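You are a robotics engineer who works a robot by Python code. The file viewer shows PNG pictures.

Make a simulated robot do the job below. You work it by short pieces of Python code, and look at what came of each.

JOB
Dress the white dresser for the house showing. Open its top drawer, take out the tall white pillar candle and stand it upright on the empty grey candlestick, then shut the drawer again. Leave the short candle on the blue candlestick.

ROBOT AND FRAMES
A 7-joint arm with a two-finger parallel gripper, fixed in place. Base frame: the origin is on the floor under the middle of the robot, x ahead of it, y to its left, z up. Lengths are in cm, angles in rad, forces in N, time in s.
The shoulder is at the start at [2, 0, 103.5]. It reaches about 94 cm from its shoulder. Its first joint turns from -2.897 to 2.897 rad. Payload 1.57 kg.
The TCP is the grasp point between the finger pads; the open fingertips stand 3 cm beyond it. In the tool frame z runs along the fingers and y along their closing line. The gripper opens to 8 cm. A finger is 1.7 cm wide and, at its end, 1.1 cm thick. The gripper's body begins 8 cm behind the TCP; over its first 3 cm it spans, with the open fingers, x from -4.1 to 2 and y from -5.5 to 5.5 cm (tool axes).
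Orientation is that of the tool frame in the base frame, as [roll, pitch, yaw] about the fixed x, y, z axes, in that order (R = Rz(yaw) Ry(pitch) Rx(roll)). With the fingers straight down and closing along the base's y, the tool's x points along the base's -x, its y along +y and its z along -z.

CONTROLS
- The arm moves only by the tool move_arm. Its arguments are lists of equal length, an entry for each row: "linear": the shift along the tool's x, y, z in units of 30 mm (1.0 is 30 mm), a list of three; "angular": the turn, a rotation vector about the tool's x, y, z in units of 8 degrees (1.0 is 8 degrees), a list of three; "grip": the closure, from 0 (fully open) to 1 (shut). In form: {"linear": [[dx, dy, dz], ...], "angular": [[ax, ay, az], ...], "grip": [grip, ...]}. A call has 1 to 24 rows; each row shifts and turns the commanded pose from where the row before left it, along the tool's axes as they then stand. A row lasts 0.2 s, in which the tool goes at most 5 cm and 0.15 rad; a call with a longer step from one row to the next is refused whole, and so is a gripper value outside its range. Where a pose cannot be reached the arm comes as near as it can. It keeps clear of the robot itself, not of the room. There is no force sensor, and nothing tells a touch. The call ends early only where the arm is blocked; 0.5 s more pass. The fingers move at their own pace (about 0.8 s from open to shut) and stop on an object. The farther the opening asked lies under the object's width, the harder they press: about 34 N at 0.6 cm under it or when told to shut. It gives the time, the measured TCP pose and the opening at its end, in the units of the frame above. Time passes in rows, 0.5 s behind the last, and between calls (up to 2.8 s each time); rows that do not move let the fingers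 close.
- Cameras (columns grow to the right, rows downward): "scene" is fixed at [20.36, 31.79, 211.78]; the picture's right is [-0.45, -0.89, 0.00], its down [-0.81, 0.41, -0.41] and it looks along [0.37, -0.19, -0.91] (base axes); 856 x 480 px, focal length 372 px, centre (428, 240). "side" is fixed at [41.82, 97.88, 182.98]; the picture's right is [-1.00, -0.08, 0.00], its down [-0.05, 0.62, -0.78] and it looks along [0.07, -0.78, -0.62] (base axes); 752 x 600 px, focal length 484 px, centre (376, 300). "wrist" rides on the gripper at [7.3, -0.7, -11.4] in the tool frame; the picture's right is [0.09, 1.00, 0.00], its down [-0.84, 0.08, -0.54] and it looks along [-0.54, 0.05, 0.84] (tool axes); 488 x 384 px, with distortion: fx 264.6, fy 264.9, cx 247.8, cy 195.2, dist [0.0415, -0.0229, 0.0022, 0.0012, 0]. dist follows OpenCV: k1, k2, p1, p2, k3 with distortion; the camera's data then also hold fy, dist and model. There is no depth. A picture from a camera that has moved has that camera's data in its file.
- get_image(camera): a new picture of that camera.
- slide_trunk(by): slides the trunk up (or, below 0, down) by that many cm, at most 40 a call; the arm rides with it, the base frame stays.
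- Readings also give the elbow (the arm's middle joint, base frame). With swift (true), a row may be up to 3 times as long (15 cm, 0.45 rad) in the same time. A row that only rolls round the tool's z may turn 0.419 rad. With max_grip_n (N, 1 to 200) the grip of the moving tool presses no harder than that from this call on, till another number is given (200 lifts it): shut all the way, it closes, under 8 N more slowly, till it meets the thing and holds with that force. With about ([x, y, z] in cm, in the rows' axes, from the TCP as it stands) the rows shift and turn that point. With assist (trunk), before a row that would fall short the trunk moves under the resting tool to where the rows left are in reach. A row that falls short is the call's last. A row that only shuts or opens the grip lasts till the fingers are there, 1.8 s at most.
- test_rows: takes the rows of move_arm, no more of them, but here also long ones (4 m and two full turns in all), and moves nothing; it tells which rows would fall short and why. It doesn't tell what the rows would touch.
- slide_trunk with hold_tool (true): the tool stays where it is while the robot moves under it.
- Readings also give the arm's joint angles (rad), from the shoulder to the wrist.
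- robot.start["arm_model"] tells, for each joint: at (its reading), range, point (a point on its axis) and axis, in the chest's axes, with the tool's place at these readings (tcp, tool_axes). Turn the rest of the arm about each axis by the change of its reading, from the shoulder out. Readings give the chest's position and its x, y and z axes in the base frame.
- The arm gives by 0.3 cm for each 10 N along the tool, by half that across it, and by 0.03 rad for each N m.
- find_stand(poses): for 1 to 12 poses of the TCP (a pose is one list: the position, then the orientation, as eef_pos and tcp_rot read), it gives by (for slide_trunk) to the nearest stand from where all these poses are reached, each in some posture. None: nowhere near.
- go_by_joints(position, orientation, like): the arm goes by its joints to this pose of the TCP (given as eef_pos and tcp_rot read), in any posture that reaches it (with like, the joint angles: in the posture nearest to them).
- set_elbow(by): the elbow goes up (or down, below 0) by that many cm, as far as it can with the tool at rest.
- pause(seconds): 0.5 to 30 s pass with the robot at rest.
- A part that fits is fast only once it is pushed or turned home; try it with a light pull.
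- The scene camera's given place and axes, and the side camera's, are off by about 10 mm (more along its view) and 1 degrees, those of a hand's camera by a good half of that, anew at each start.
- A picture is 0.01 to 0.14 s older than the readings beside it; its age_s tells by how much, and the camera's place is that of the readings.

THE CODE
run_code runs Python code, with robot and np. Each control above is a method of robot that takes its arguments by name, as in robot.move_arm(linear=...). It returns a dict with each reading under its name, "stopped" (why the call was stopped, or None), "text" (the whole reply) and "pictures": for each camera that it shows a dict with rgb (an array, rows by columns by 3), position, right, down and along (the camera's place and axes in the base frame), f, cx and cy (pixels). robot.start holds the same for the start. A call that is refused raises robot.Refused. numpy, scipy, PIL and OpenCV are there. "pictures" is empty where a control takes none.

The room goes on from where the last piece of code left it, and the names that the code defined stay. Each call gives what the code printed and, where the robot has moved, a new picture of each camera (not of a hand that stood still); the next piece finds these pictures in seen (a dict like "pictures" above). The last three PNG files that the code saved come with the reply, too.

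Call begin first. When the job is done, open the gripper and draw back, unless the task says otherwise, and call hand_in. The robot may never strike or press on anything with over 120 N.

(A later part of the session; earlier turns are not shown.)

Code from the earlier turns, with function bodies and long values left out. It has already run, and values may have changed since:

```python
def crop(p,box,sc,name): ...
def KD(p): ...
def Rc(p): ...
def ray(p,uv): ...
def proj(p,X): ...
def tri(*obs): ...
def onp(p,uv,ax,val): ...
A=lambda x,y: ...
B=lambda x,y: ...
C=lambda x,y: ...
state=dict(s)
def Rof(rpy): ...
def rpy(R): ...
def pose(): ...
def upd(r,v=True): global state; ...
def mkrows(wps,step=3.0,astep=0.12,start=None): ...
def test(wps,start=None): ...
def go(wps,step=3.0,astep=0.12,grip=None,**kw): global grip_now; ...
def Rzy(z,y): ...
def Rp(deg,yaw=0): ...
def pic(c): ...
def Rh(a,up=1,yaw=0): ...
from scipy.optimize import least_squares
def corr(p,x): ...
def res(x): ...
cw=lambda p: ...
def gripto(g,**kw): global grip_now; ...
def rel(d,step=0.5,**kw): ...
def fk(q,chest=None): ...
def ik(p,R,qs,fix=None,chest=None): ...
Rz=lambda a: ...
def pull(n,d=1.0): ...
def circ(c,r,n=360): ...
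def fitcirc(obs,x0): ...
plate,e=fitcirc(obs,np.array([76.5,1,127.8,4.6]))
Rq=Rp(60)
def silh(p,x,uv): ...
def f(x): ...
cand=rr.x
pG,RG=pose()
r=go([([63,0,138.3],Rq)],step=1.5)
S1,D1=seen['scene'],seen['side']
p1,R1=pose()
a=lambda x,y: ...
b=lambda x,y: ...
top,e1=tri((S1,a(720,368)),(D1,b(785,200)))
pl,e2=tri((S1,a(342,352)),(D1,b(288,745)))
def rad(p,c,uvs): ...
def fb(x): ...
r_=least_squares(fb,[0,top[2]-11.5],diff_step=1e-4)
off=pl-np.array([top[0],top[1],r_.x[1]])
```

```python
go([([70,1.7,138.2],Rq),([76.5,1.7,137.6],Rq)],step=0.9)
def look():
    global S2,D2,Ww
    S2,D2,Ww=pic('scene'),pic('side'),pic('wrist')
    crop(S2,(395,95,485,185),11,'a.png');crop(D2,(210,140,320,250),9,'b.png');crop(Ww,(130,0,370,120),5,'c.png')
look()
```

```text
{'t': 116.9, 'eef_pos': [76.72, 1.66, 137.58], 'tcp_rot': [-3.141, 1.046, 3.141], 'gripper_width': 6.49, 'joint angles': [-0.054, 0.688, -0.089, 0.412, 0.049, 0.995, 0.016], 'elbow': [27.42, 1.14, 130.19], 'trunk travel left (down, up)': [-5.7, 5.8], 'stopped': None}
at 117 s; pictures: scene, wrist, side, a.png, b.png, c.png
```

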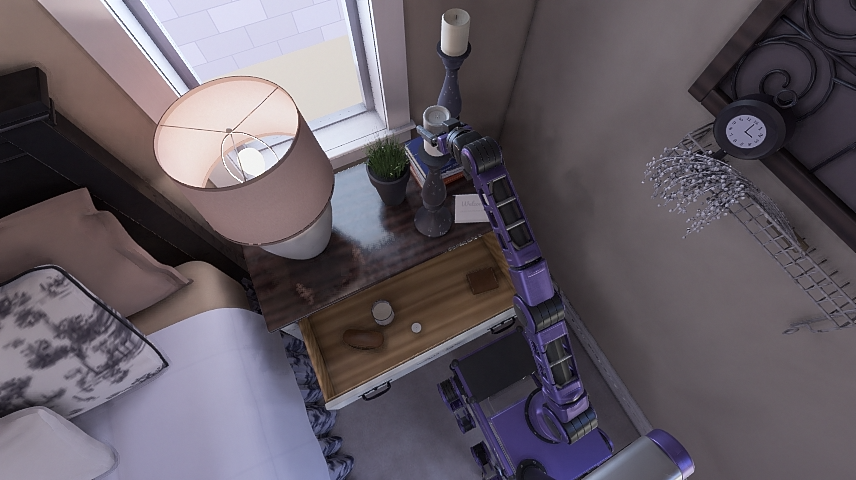

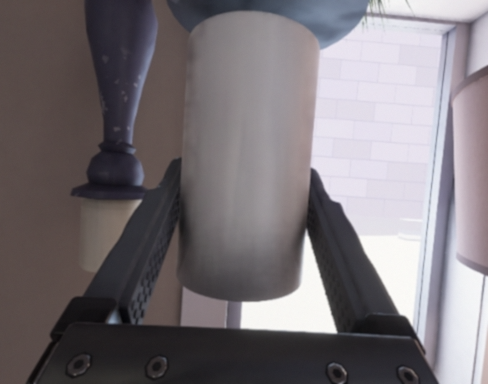

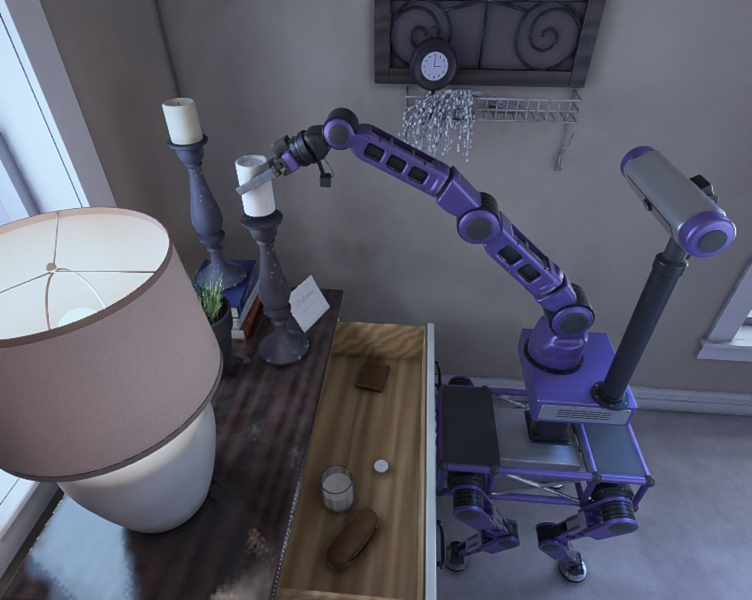

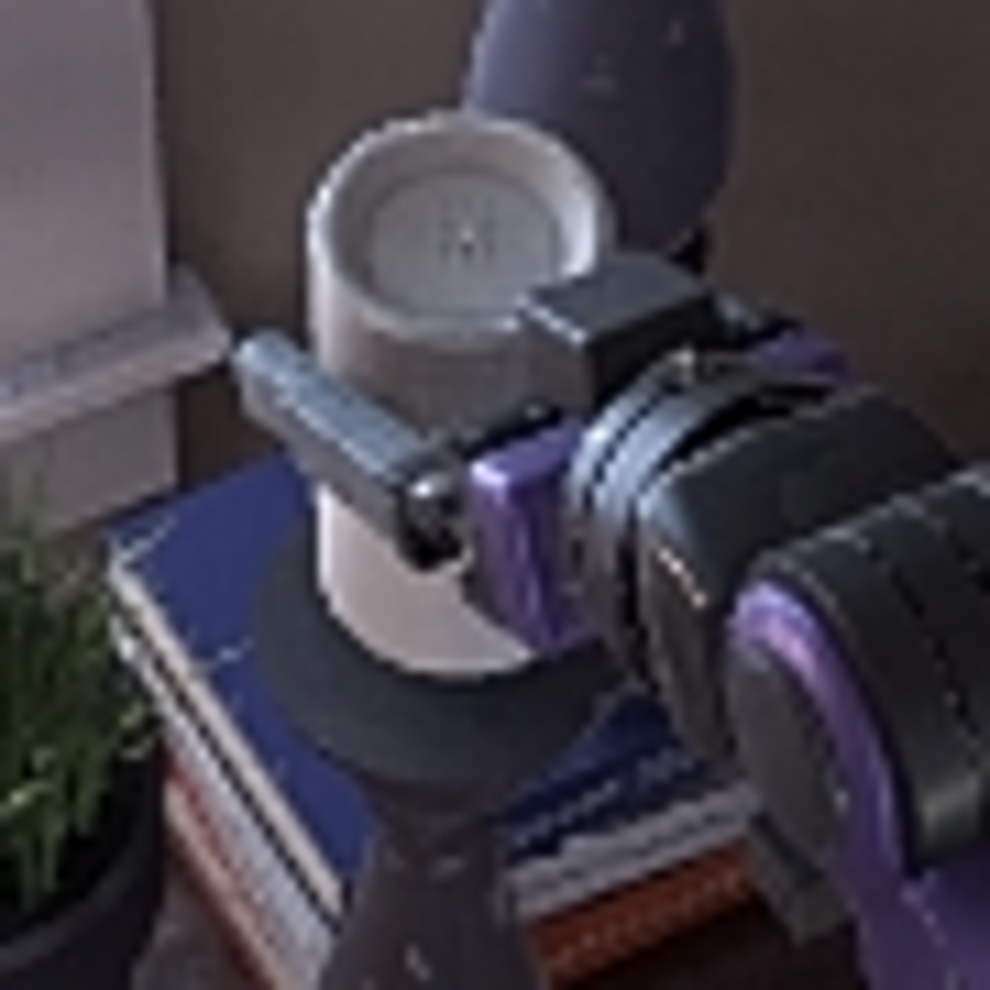

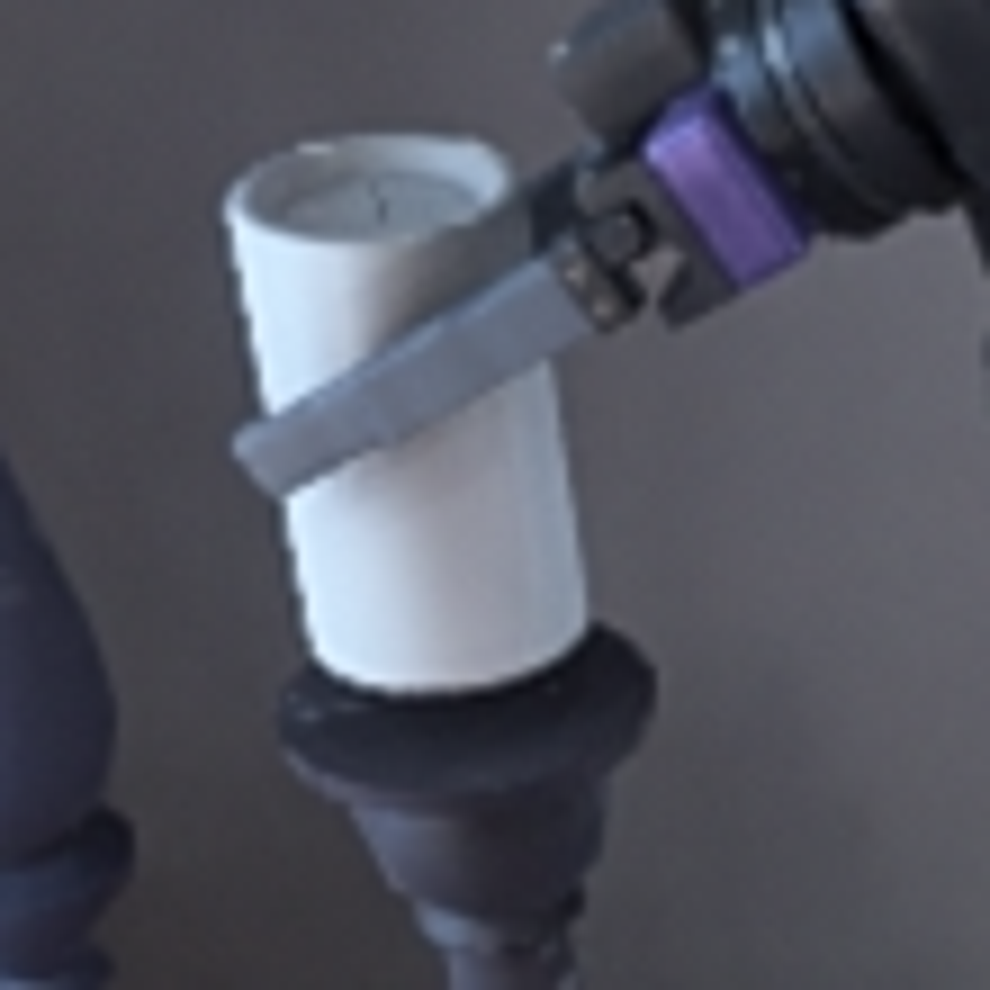

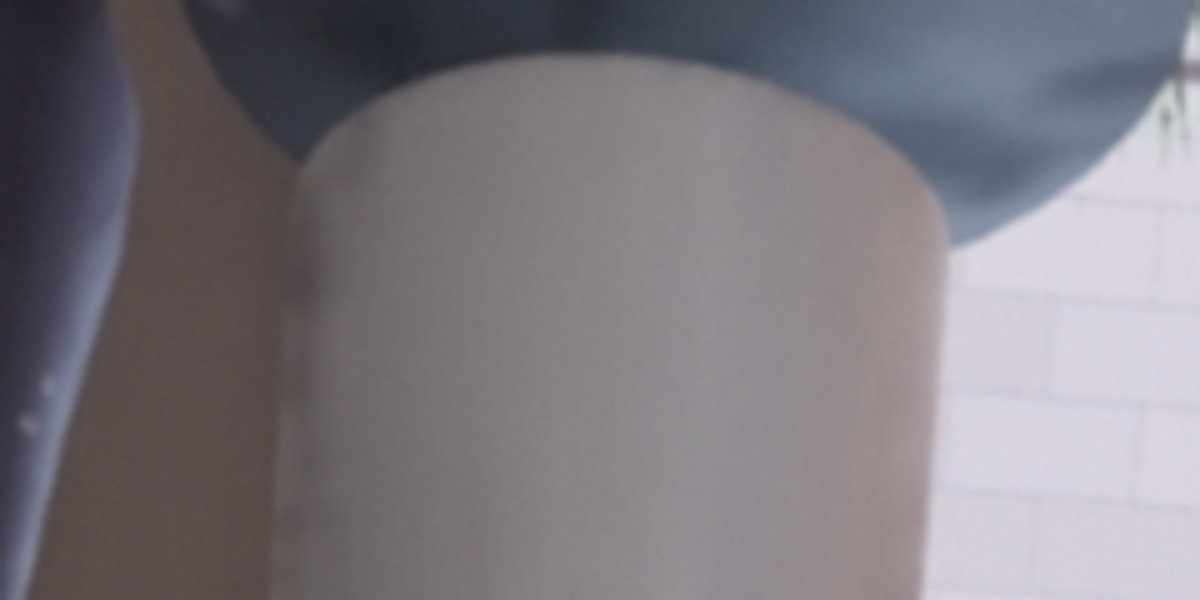

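```python
go([([76.45,2.1,136.4],Rq)],step=0.4)
look()
```

```text
{'t': 118.1, 'eef_pos': [76.36, 2.08, 136.25], 'tcp_rot': [-3.141, 1.046, 3.141], 'gripper_width': 6.49, 'joint angles': [-0.075, 0.607, -0.096, 0.599, 0.038, 0.89, 0.021], 'elbow': [25.45, 1.39, 131.66], 'trunk travel left (down, up)': [-5.7, 5.8], 'stopped': None}
at 118 s; pictures: scene, wrist, side, a.png, b.png, c.png
```

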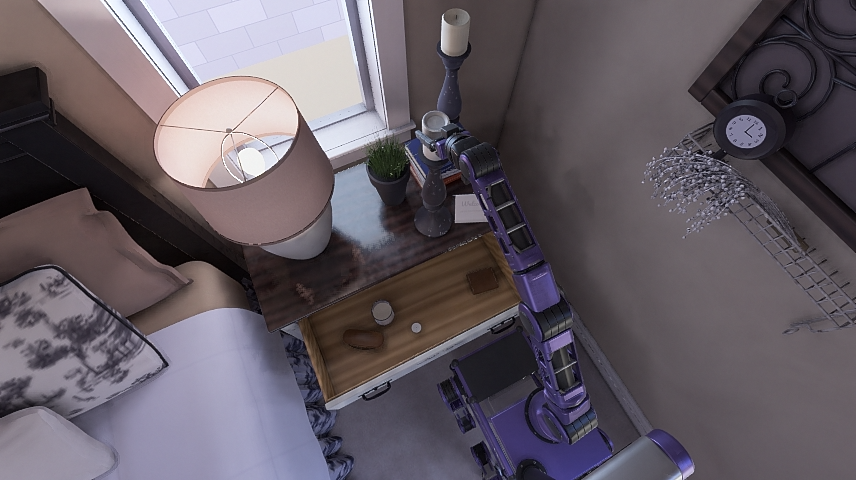

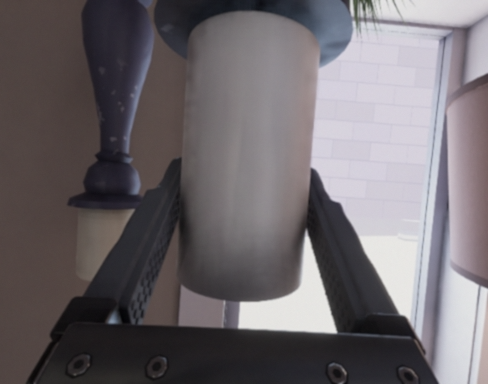

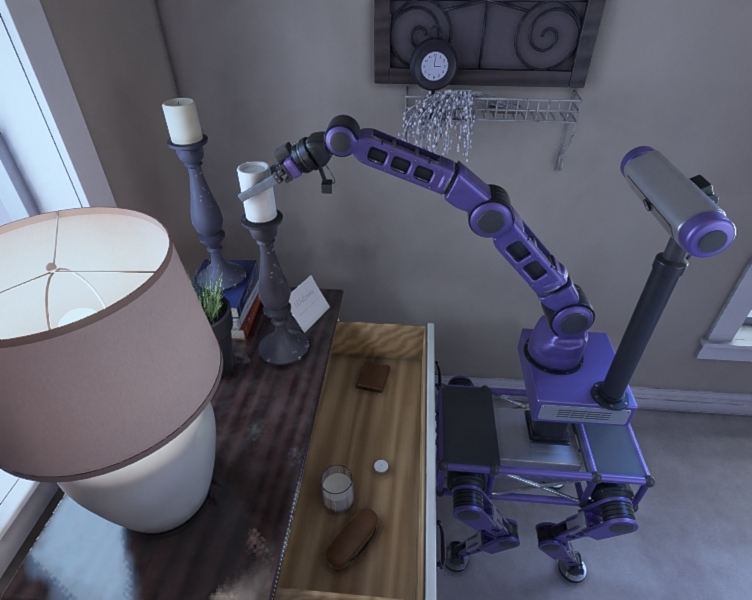

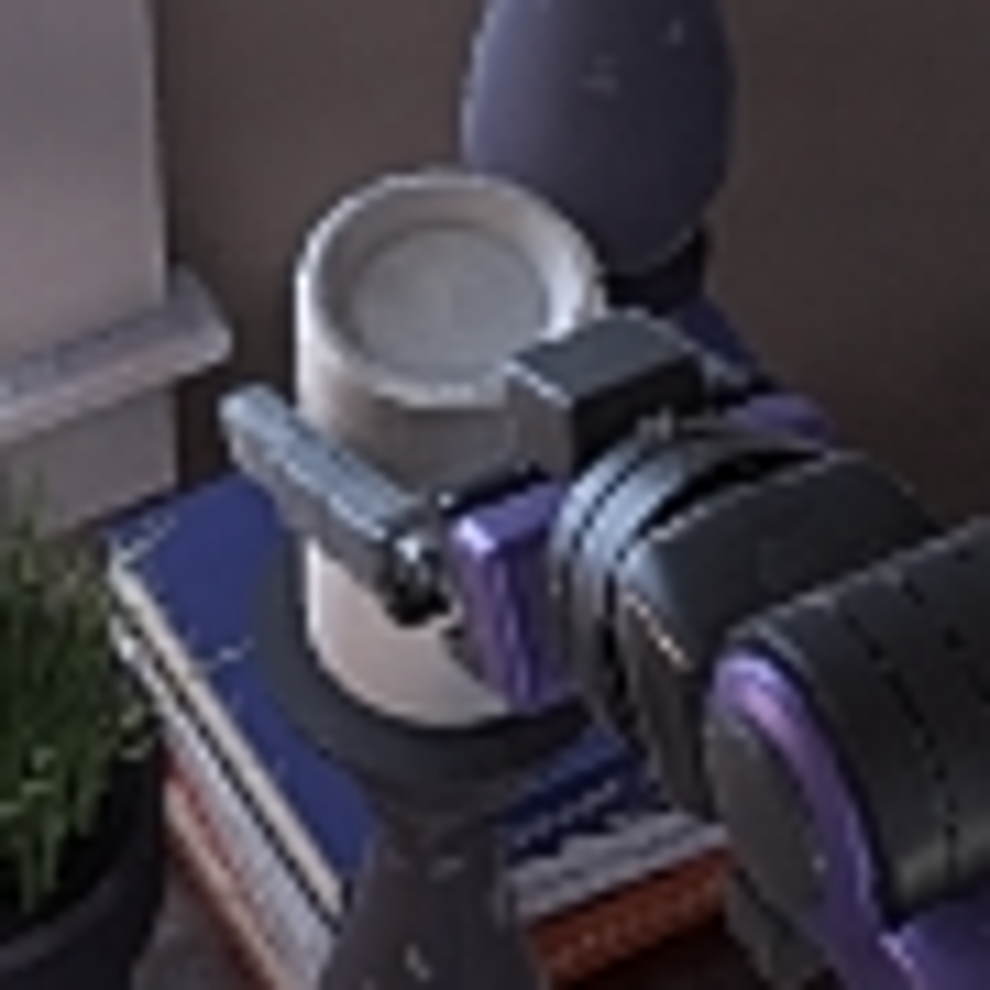

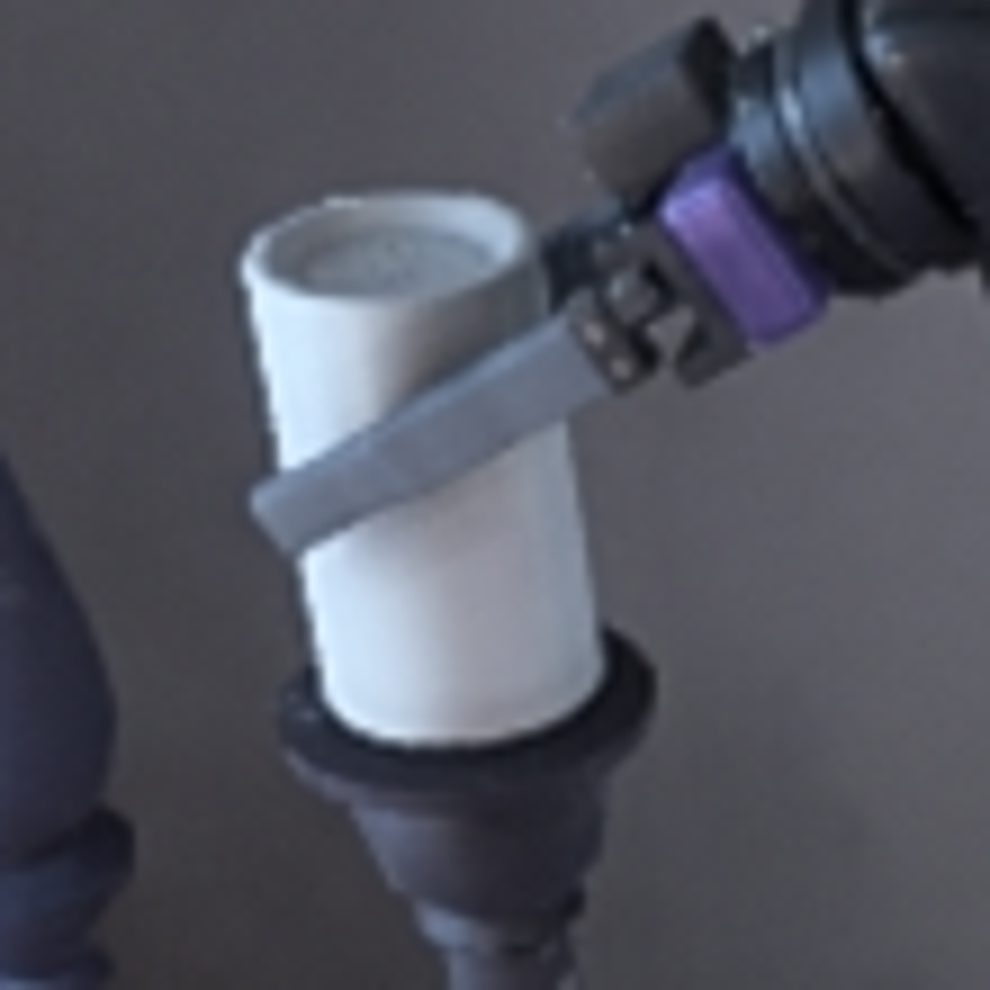

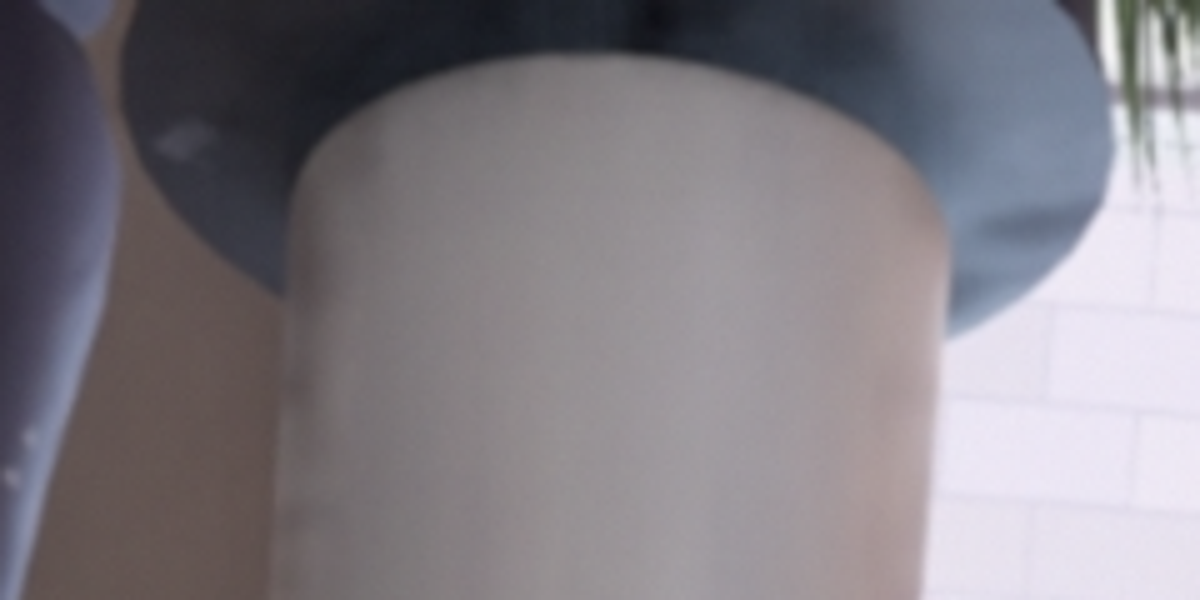

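```python
def rim(W):
    g=W['rgb'].astype(float).mean(2);o=[]
    for c in (326,332,338):
        col=g[35:90,c-1:c+2].mean(1);lo=col[:8].mean();hi=col[-8:].mean()
        d=np.clip(np.diff(col),0,None);k=d.argmax();w=d[max(k-3,0):k+4]
        o.append(35+(np.arange(max(k-3,0),max(k-3,0)+len(w))*w).sum()/w.sum())
    return np.array(o)
print(rim(Ww));prev=rim(Ww).mean()
for i in range(3):
    rel([0,0,-0.25]);robot.pause(seconds=0.5);W=pic('wrist');m=rim(W);print(m,m.mean()-prev)
    if m.mean()-prev<1.2: break
    prev=m.mean()
look()
```

```text
[63.39 59.54 54.96]
{'t': 118.6, 'eef_pos': [76.38, 2.12, 136.12], 'tcp_rot': [-3.141, 1.046, 3.141], 'gripper_width': 6.49, 'joint angles': [-0.077, 0.597, -0.096, 0.627, 0.037, 0.873, 0.021], 'elbow': [25.16, 1.36, 132.09], 'trunk travel left (down, up)': [-5.7, 5.8], 'stopped': None}
[68.48 64.68 60.66] 5.311230163849686
{'t': 119.8, 'eef_pos': [76.27, 2.11, 135.89], 'tcp_rot': [3.138, 1.049, 3.136], 'gripper_width': 6.49, 'joint angles': [-0.075, 0.588, -0.094, 0.648, 0.038, 0.859, 0.021], 'elbow': [24.56, 1.3, 132.06], 'trunk travel left (down, up)': [-5.7, 5.8], 'stopped': None}
[72.46 68.89 65.02] 4.180974948585472
{'t': 120.7, 'eef_pos': [76.25, 2.11, 135.89], 'tcp_rot': [3.134, 1.048, 3.135], 'gripper_width': 6.49, 'joint angles': [-0.075, 0.588, -0.094, 0.649, 0.038, 0.857, 0.021], 'elbow': [24.78, 1.07, 132.2], 'trunk travel left (down, up)': [-5.7, 5.8], 'stopped': None}
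[72.42 68.91 64.95] -0.029540177534371992
at 121 s; pictures: scene, wrist, side, a.png, b.png, c.png
```

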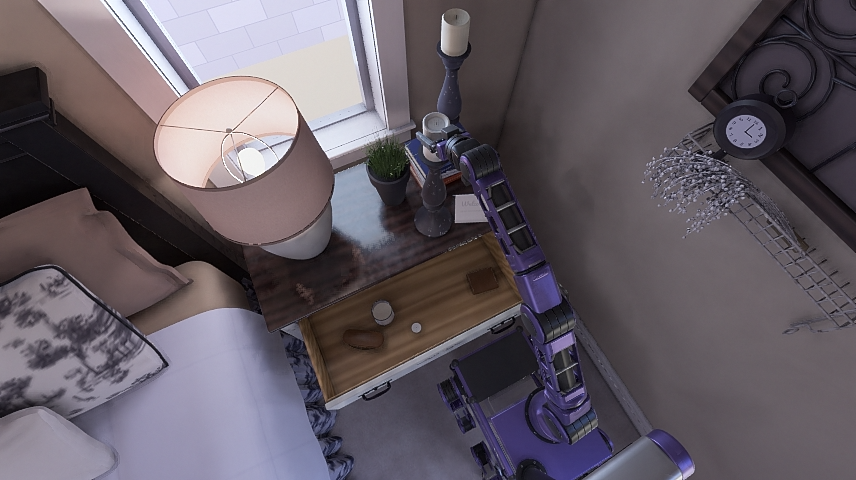

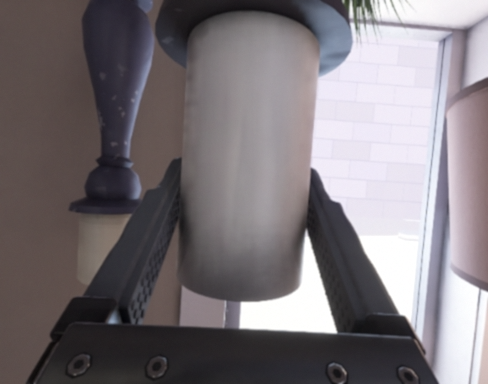

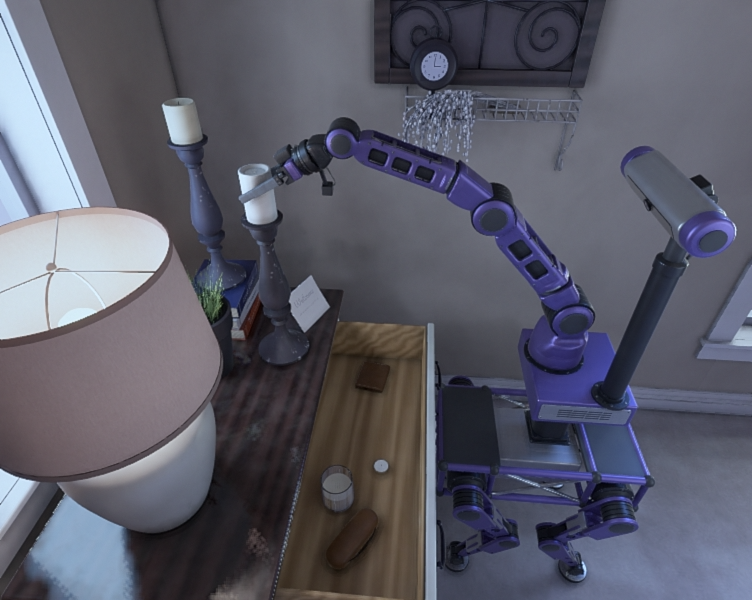

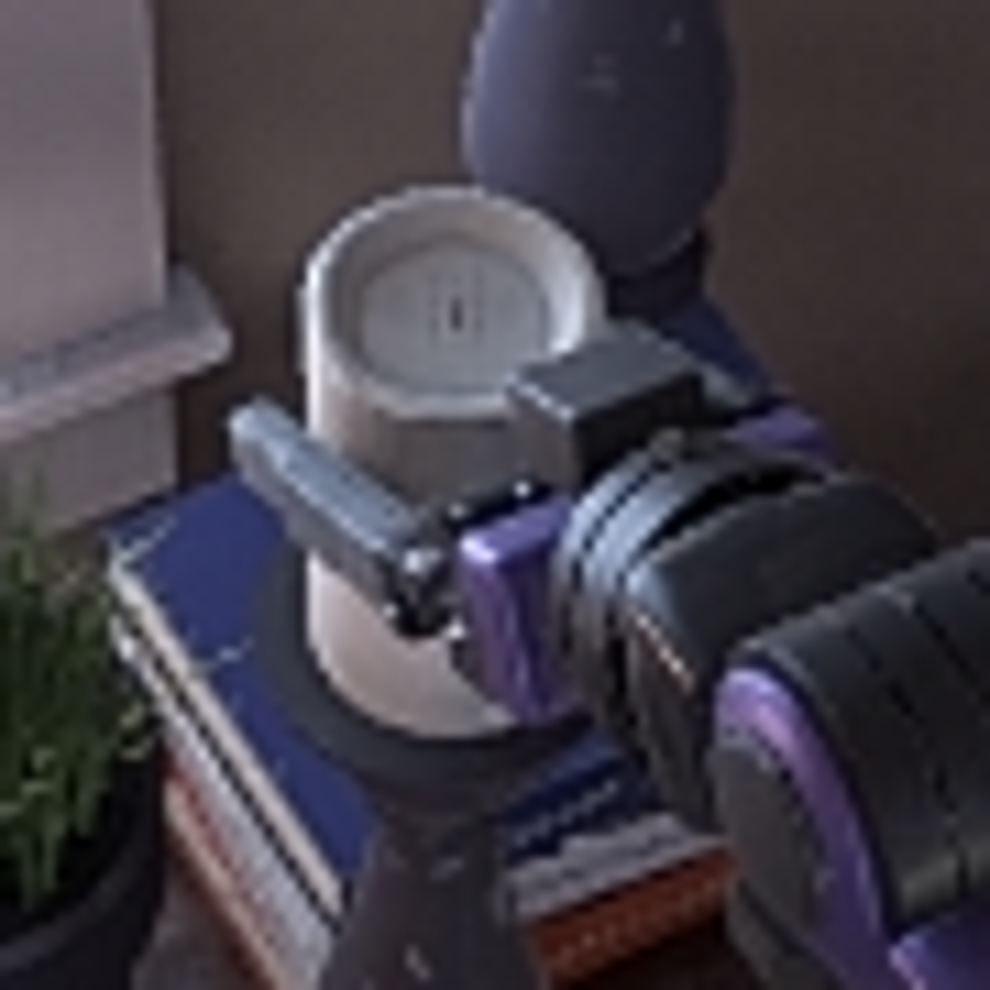

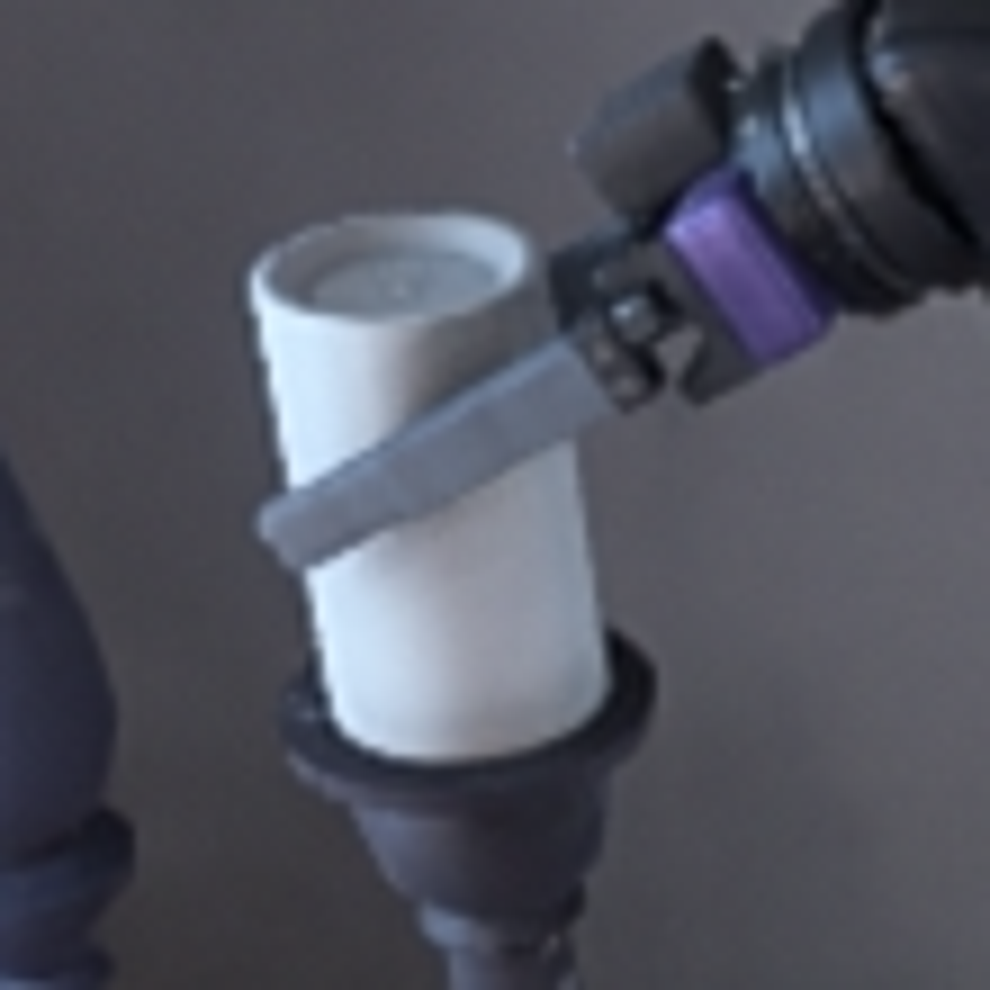

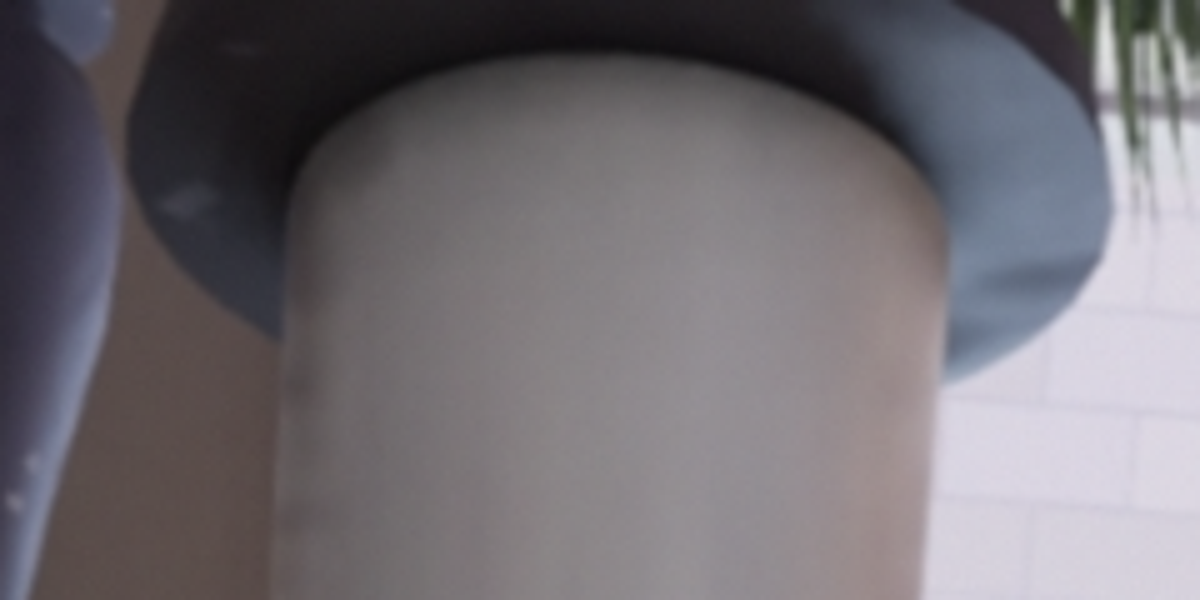

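```python
gs=[0.24,0.2,0.17,0.14,0.1,0.05,0,0,0]
grip_now=0.0
upd(robot.move_arm(linear=[[0,0,0]]*len(gs),angular=[[0,0,0]]*len(gs),grip=gs))
look()
```

```text
{'t': 123.5, 'eef_pos': [76.38, 2.07, 135.68], 'tcp_rot': [3.134, 1.047, 3.132], 'gripper_width': 7.97, 'joint angles': [-0.075, 0.586, -0.094, 0.658, 0.038, 0.852, 0.023], 'elbow': [24.78, 1.07, 132.2], 'trunk travel left (down, up)': [-5.7, 5.8], 'stopped': None}
at 124 s; pictures: scene, wrist, side, a.png, b.png, c.png
```

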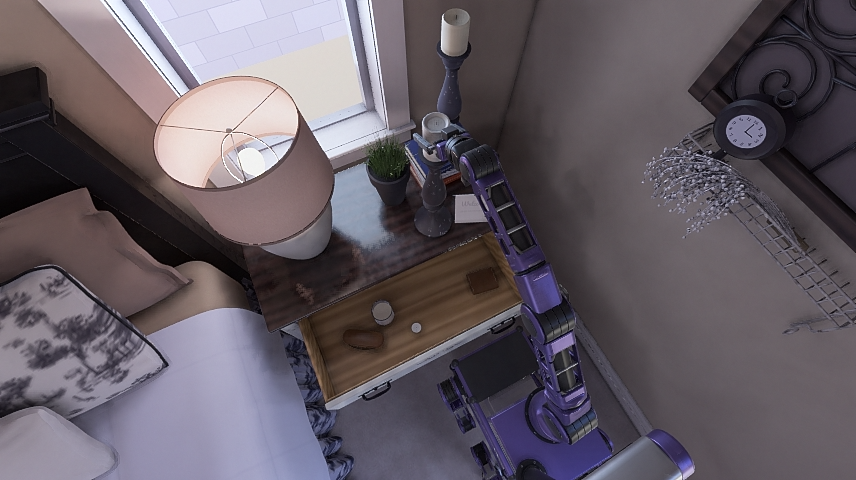

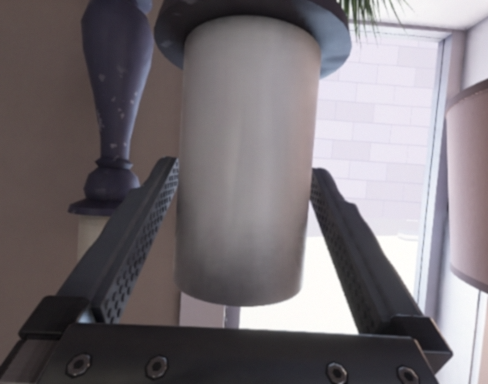

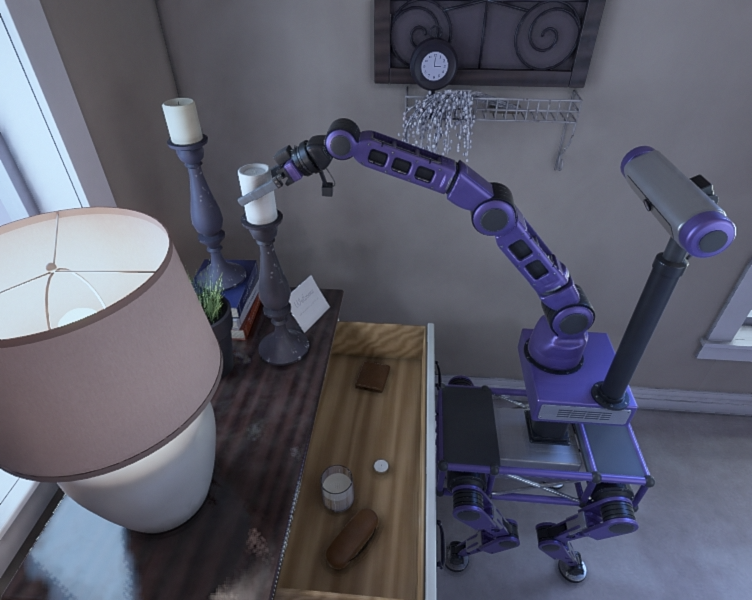

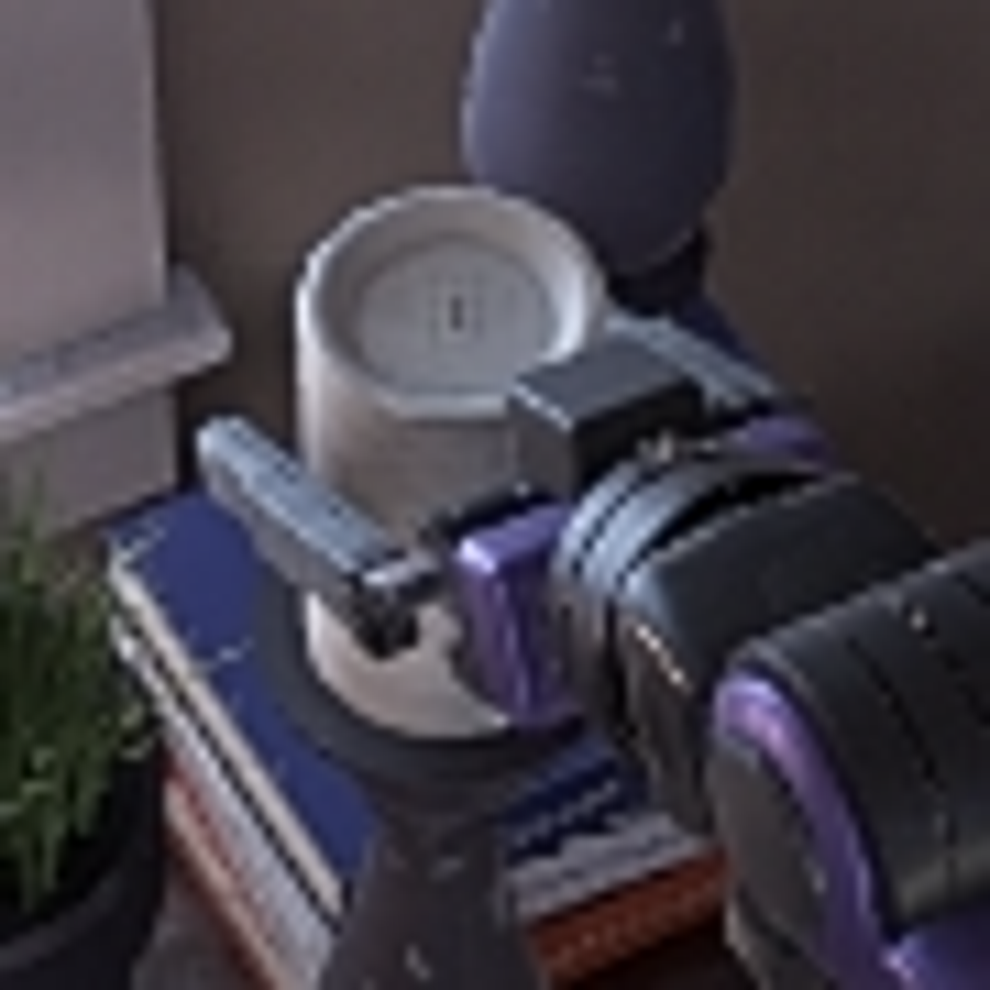

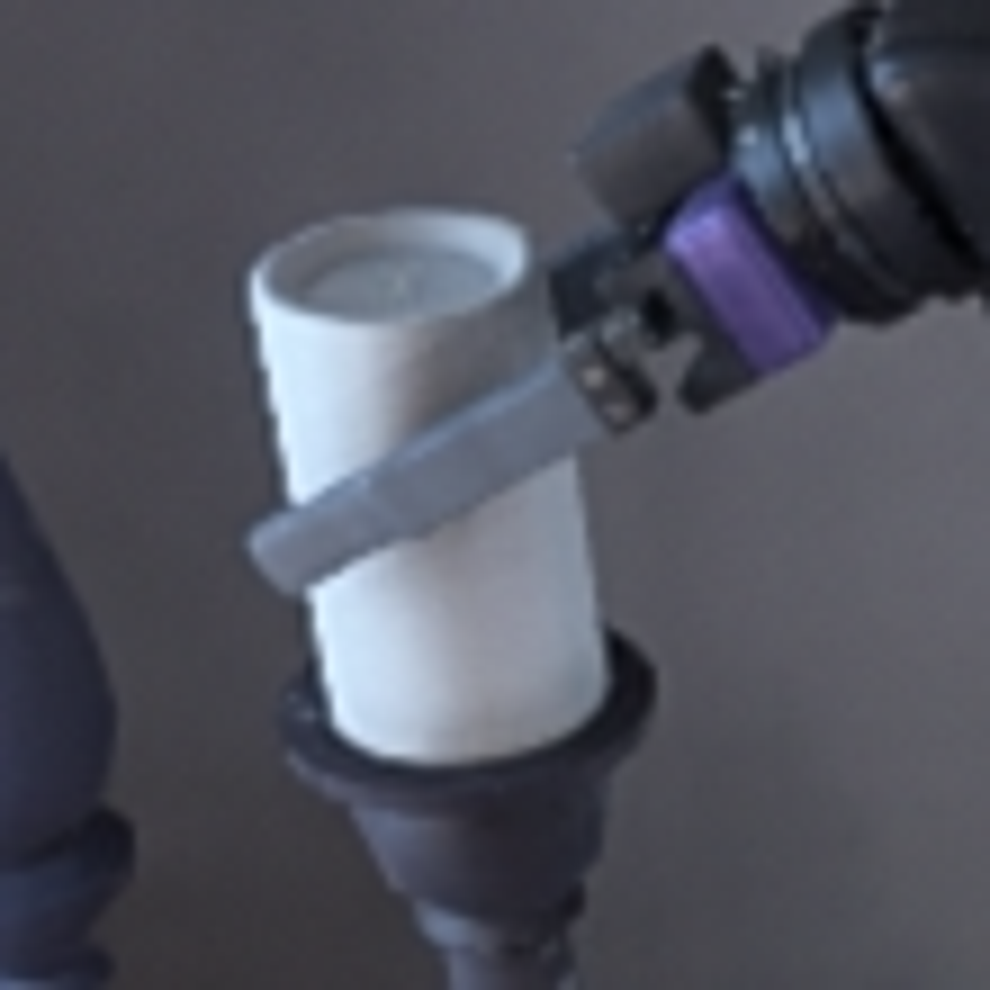

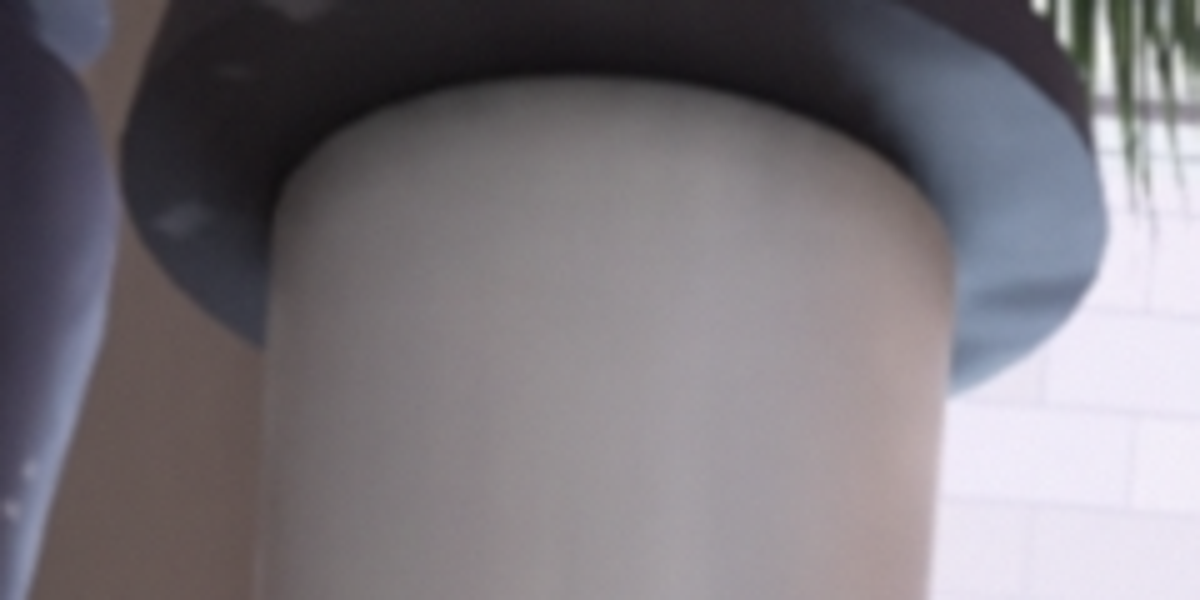

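```python
p,R=pose()
go([(p+[-8,0,2.0],None)],step=0.6)
go([([62,2,136],Rp(48)),([54,6,118],Rp(35))],step=2.5)
r=upd(robot.slide_trunk(by=-3.2));print(r['chest position'])
qn=np.array(state['joint angles'])
Pt=np.array([27,46,92.]);Rt=Rh(35,1)
qt,e=ik(Pt,Rt,np.array([-1.3,0.7,0.1,1.9,-1.4,1.2,-2.0]),{2:0.1});print(qt,e)
for t in np.linspace(0,1,9):
    a_,b_,c_=fk(qn+(qt-qn)*t);print(a_,c_[3],c_[5])
```

```text
{'t': 126.6, 'eef_pos': [68.31, 2.11, 137.92], 'tcp_rot': [3.132, 1.05, 3.133], 'gripper_width': 7.97, 'joint angles': [-0.117, 0.283, -0.106, 1.066, 0.002, 0.745, 0.037], 'elbow': [15.45, 1.16, 138.03], 'trunk travel left (down, up)': [-5.7, 5.8], 'stopped': None}
{'t': 129.5, 'eef_pos': [53.89, 6.18, 117.94], 'tcp_rot': [-3.137, 0.605, -3.141], 'gripper_width': 7.97, 'joint angles': [-0.213, 0.028, -0.058, 1.751, -0.133, 0.768, 0.225], 'elbow': [6.25, 0.93, 140.07], 'trunk travel left (down, up)': [-5.7, 5.8], 'stopped': None}
{'t': 130.5, 'eef_pos': [53.84, 6.05, 114.87], 'tcp_rot': [-3.138, 0.605, -3.141], 'gripper_width': 7.97, 'joint angles': [-0.213, 0.028, -0.059, 1.749, -0.131, 0.77, 0.222], 'elbow': [6.88, 0.58, 136.75], 'trunk travel left (down, up)': [-2.5, 9.0], 'stopped': None}
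[-0.11, 0.03, 101.07]
[-1.35  0.55  0.1   1.92 -1.29  1.06 -2.37] 2.4972016864860655e-07
[ 53.82   6.04 114.81] [  6.43   0.79 136.96] [ 41.01   6.16 133.32]
[ 52.56  11.96 110.49] [  8.43   2.3  136.58] [ 41.28  13.   129.93]
[ 50.59  17.5  106.68] [ 10.03   4.36 136.06] [ 40.11  19.87 126.45]
[ 48.06  22.71 103.37] [ 11.11   6.86 135.38] [ 37.52  26.46 122.89]
[ 45.05  27.68 100.51] [ 11.57   9.69 134.57] [ 33.61  32.46 119.28]
[41.55 32.49 98.03] [ 11.35  12.71 133.61] [ 28.53  37.62 115.65]
[37.47 37.19 95.86] [ 10.41  15.77 132.51] [ 22.49  41.7  112.03]
[32.67 41.74 93.88] [  8.76  18.7  131.29] [ 15.75  44.53 108.44]
[27. 46. 92.] [  6.41  21.37 129.94] [  8.57  46.   104.91]
at 130 s; pictures: scene, wrist, side
```

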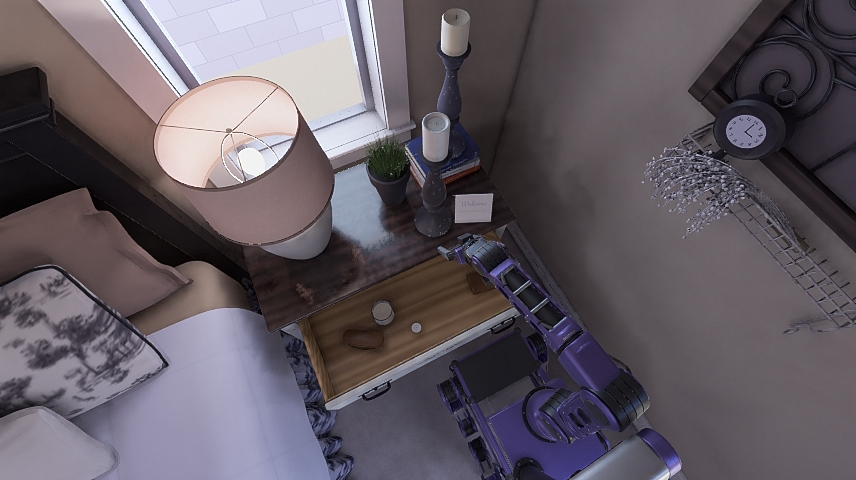

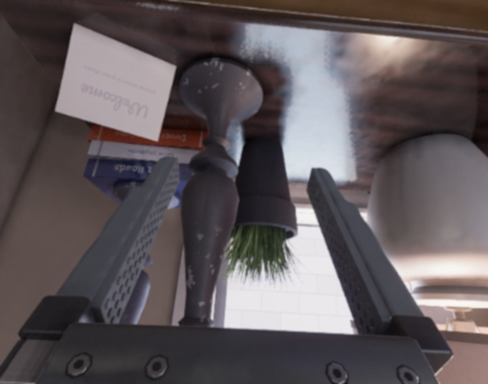

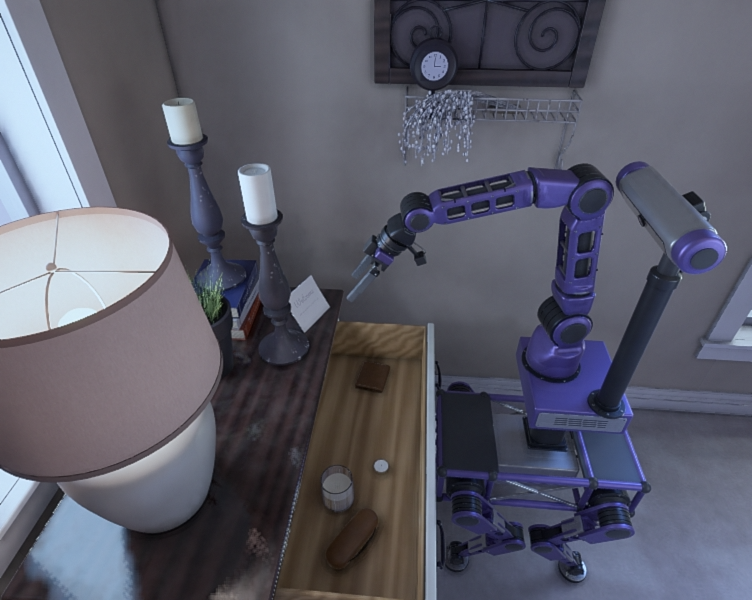

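```python
go([([44,27,104],Rp(30))],step=2.5,grip=0.66)
qn=np.array(state['joint angles'])
qt,e=ik(Pt,Rt,np.array([-1.1,0.6,0.35,1.9,-1.4,1.2,-2.4]),{2:0.35});print(qt,e)
for t in np.linspace(0,1,6):
    a_,b_,c_=fk(qn+(qt-qn)*t);print(a_,c_[3],c_[5])
```

```text
{'t': 135.6, 'eef_pos': [43.83, 27.02, 103.89], 'tcp_rot': [3.138, 0.528, 3.138], 'gripper_width': 2.69, 'joint angles': [0.312, 0.286, 1.201, 1.922, -0.862, 0.909, 1.309], 'elbow': [13.73, -0.2, 134.98], 'trunk travel left (down, up)': [-2.5, 9.0], 'stopped': None}
[-1.14  0.57  0.35  1.92 -1.38  1.17 -2.34] 3.7419678922996745e-08
[ 43.82  27.15 103.96] [ 13.79  -0.28 135.19] [ 32.48  27.1  123.4 ]
[ 41.56  31.02 100.95] [ 15.82   2.83 134.3 ] [ 30.02  31.79 120.25]
[38.76 34.89 97.94] [ 16.77   6.99 133.26] [ 26.35  36.48 116.64]
[35.42 38.67 95.26] [ 16.24  11.77 132.1 ] [ 21.41  40.69 112.74]
[31.53 42.36 93.2 ] [ 13.98  16.6  130.83] [ 15.37  43.97 108.76]
[27. 46. 92.] [ 10.    20.86 129.47] [  8.57  46.   104.91]
at 136 s; pictures: scene, wrist, side
```

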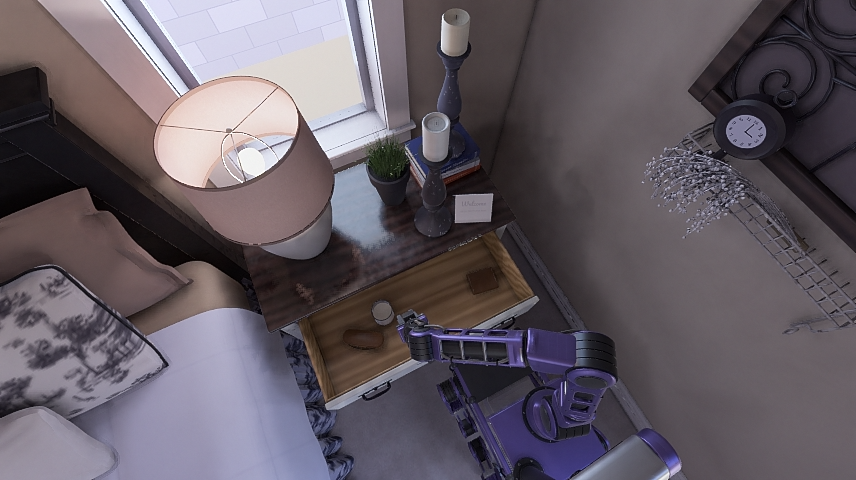

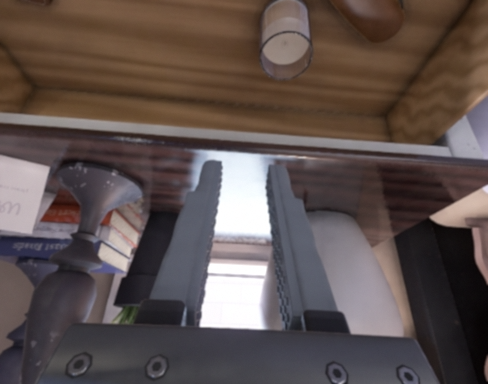

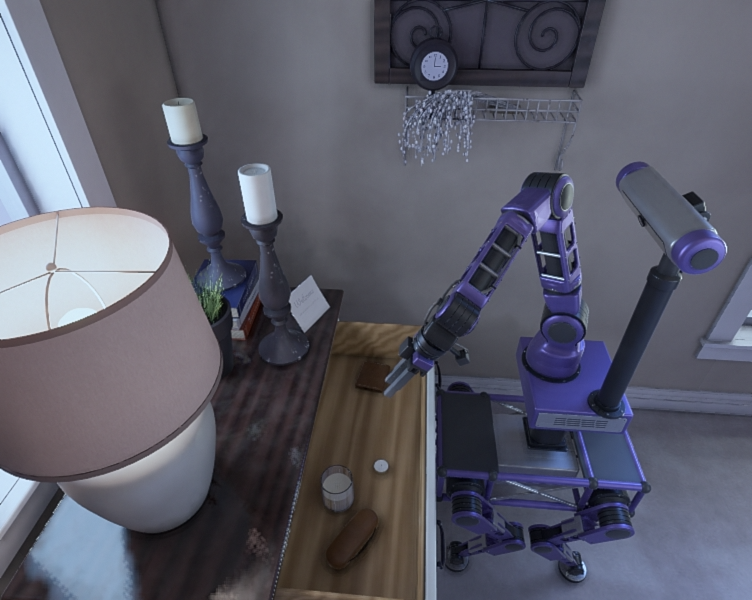

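```python
r=upd(robot.go_by_joints(position=Pt.tolist(),orientation=rpy(Rt),like=qt.tolist()));print(r['text'])
Rg=Rh(15,1);bar3=np.array([30.0,45.55,69.55])
test([([23,45.6,82],Rh(25,1)),(bar3-6.5*Rg[:,2],Rg),(bar3-1.7*Rg[:,2],Rg),([61.2,45.55,70],Rg),([52,45.55,72],Rg)])
```

```text
{'t': 140.2, 'eef_pos': [27.0, 46.08, 92.08], 'tcp_rot': [2.179, -0.001, 1.571], 'gripper_width': 2.69, 'joint angles': [-1.129, 0.576, 0.374, 1.918, -1.386, 1.187, -2.337], 'elbow': [10.47, 20.94, 129.32], 'trunk travel left (down, up)': [-2.5, 9.0], 'stopped': None}
t: 140.2
eef_pos: [27.0, 46.08, 92.08]
tcp_rot: [2.179, -0.001, 1.571]
gripper_width: 2.69
joint angles: [-1.129, 0.576, 0.374, 1.918, -1.386, 1.187, -2.337]
elbow: [10.47, 20.94, 129.32]
trunk travel left (down, up): [-2.5, 9.0]
chest position: [-0.11, 0.04, 101.04]
chest axes: [[1.0, 0.0, 0.0], [0.0, 1.0, -0.0002], [0.0, 0.0002, 1.0]]
every row is in reach
at 140 s; pictures: scene, wrist, side
```

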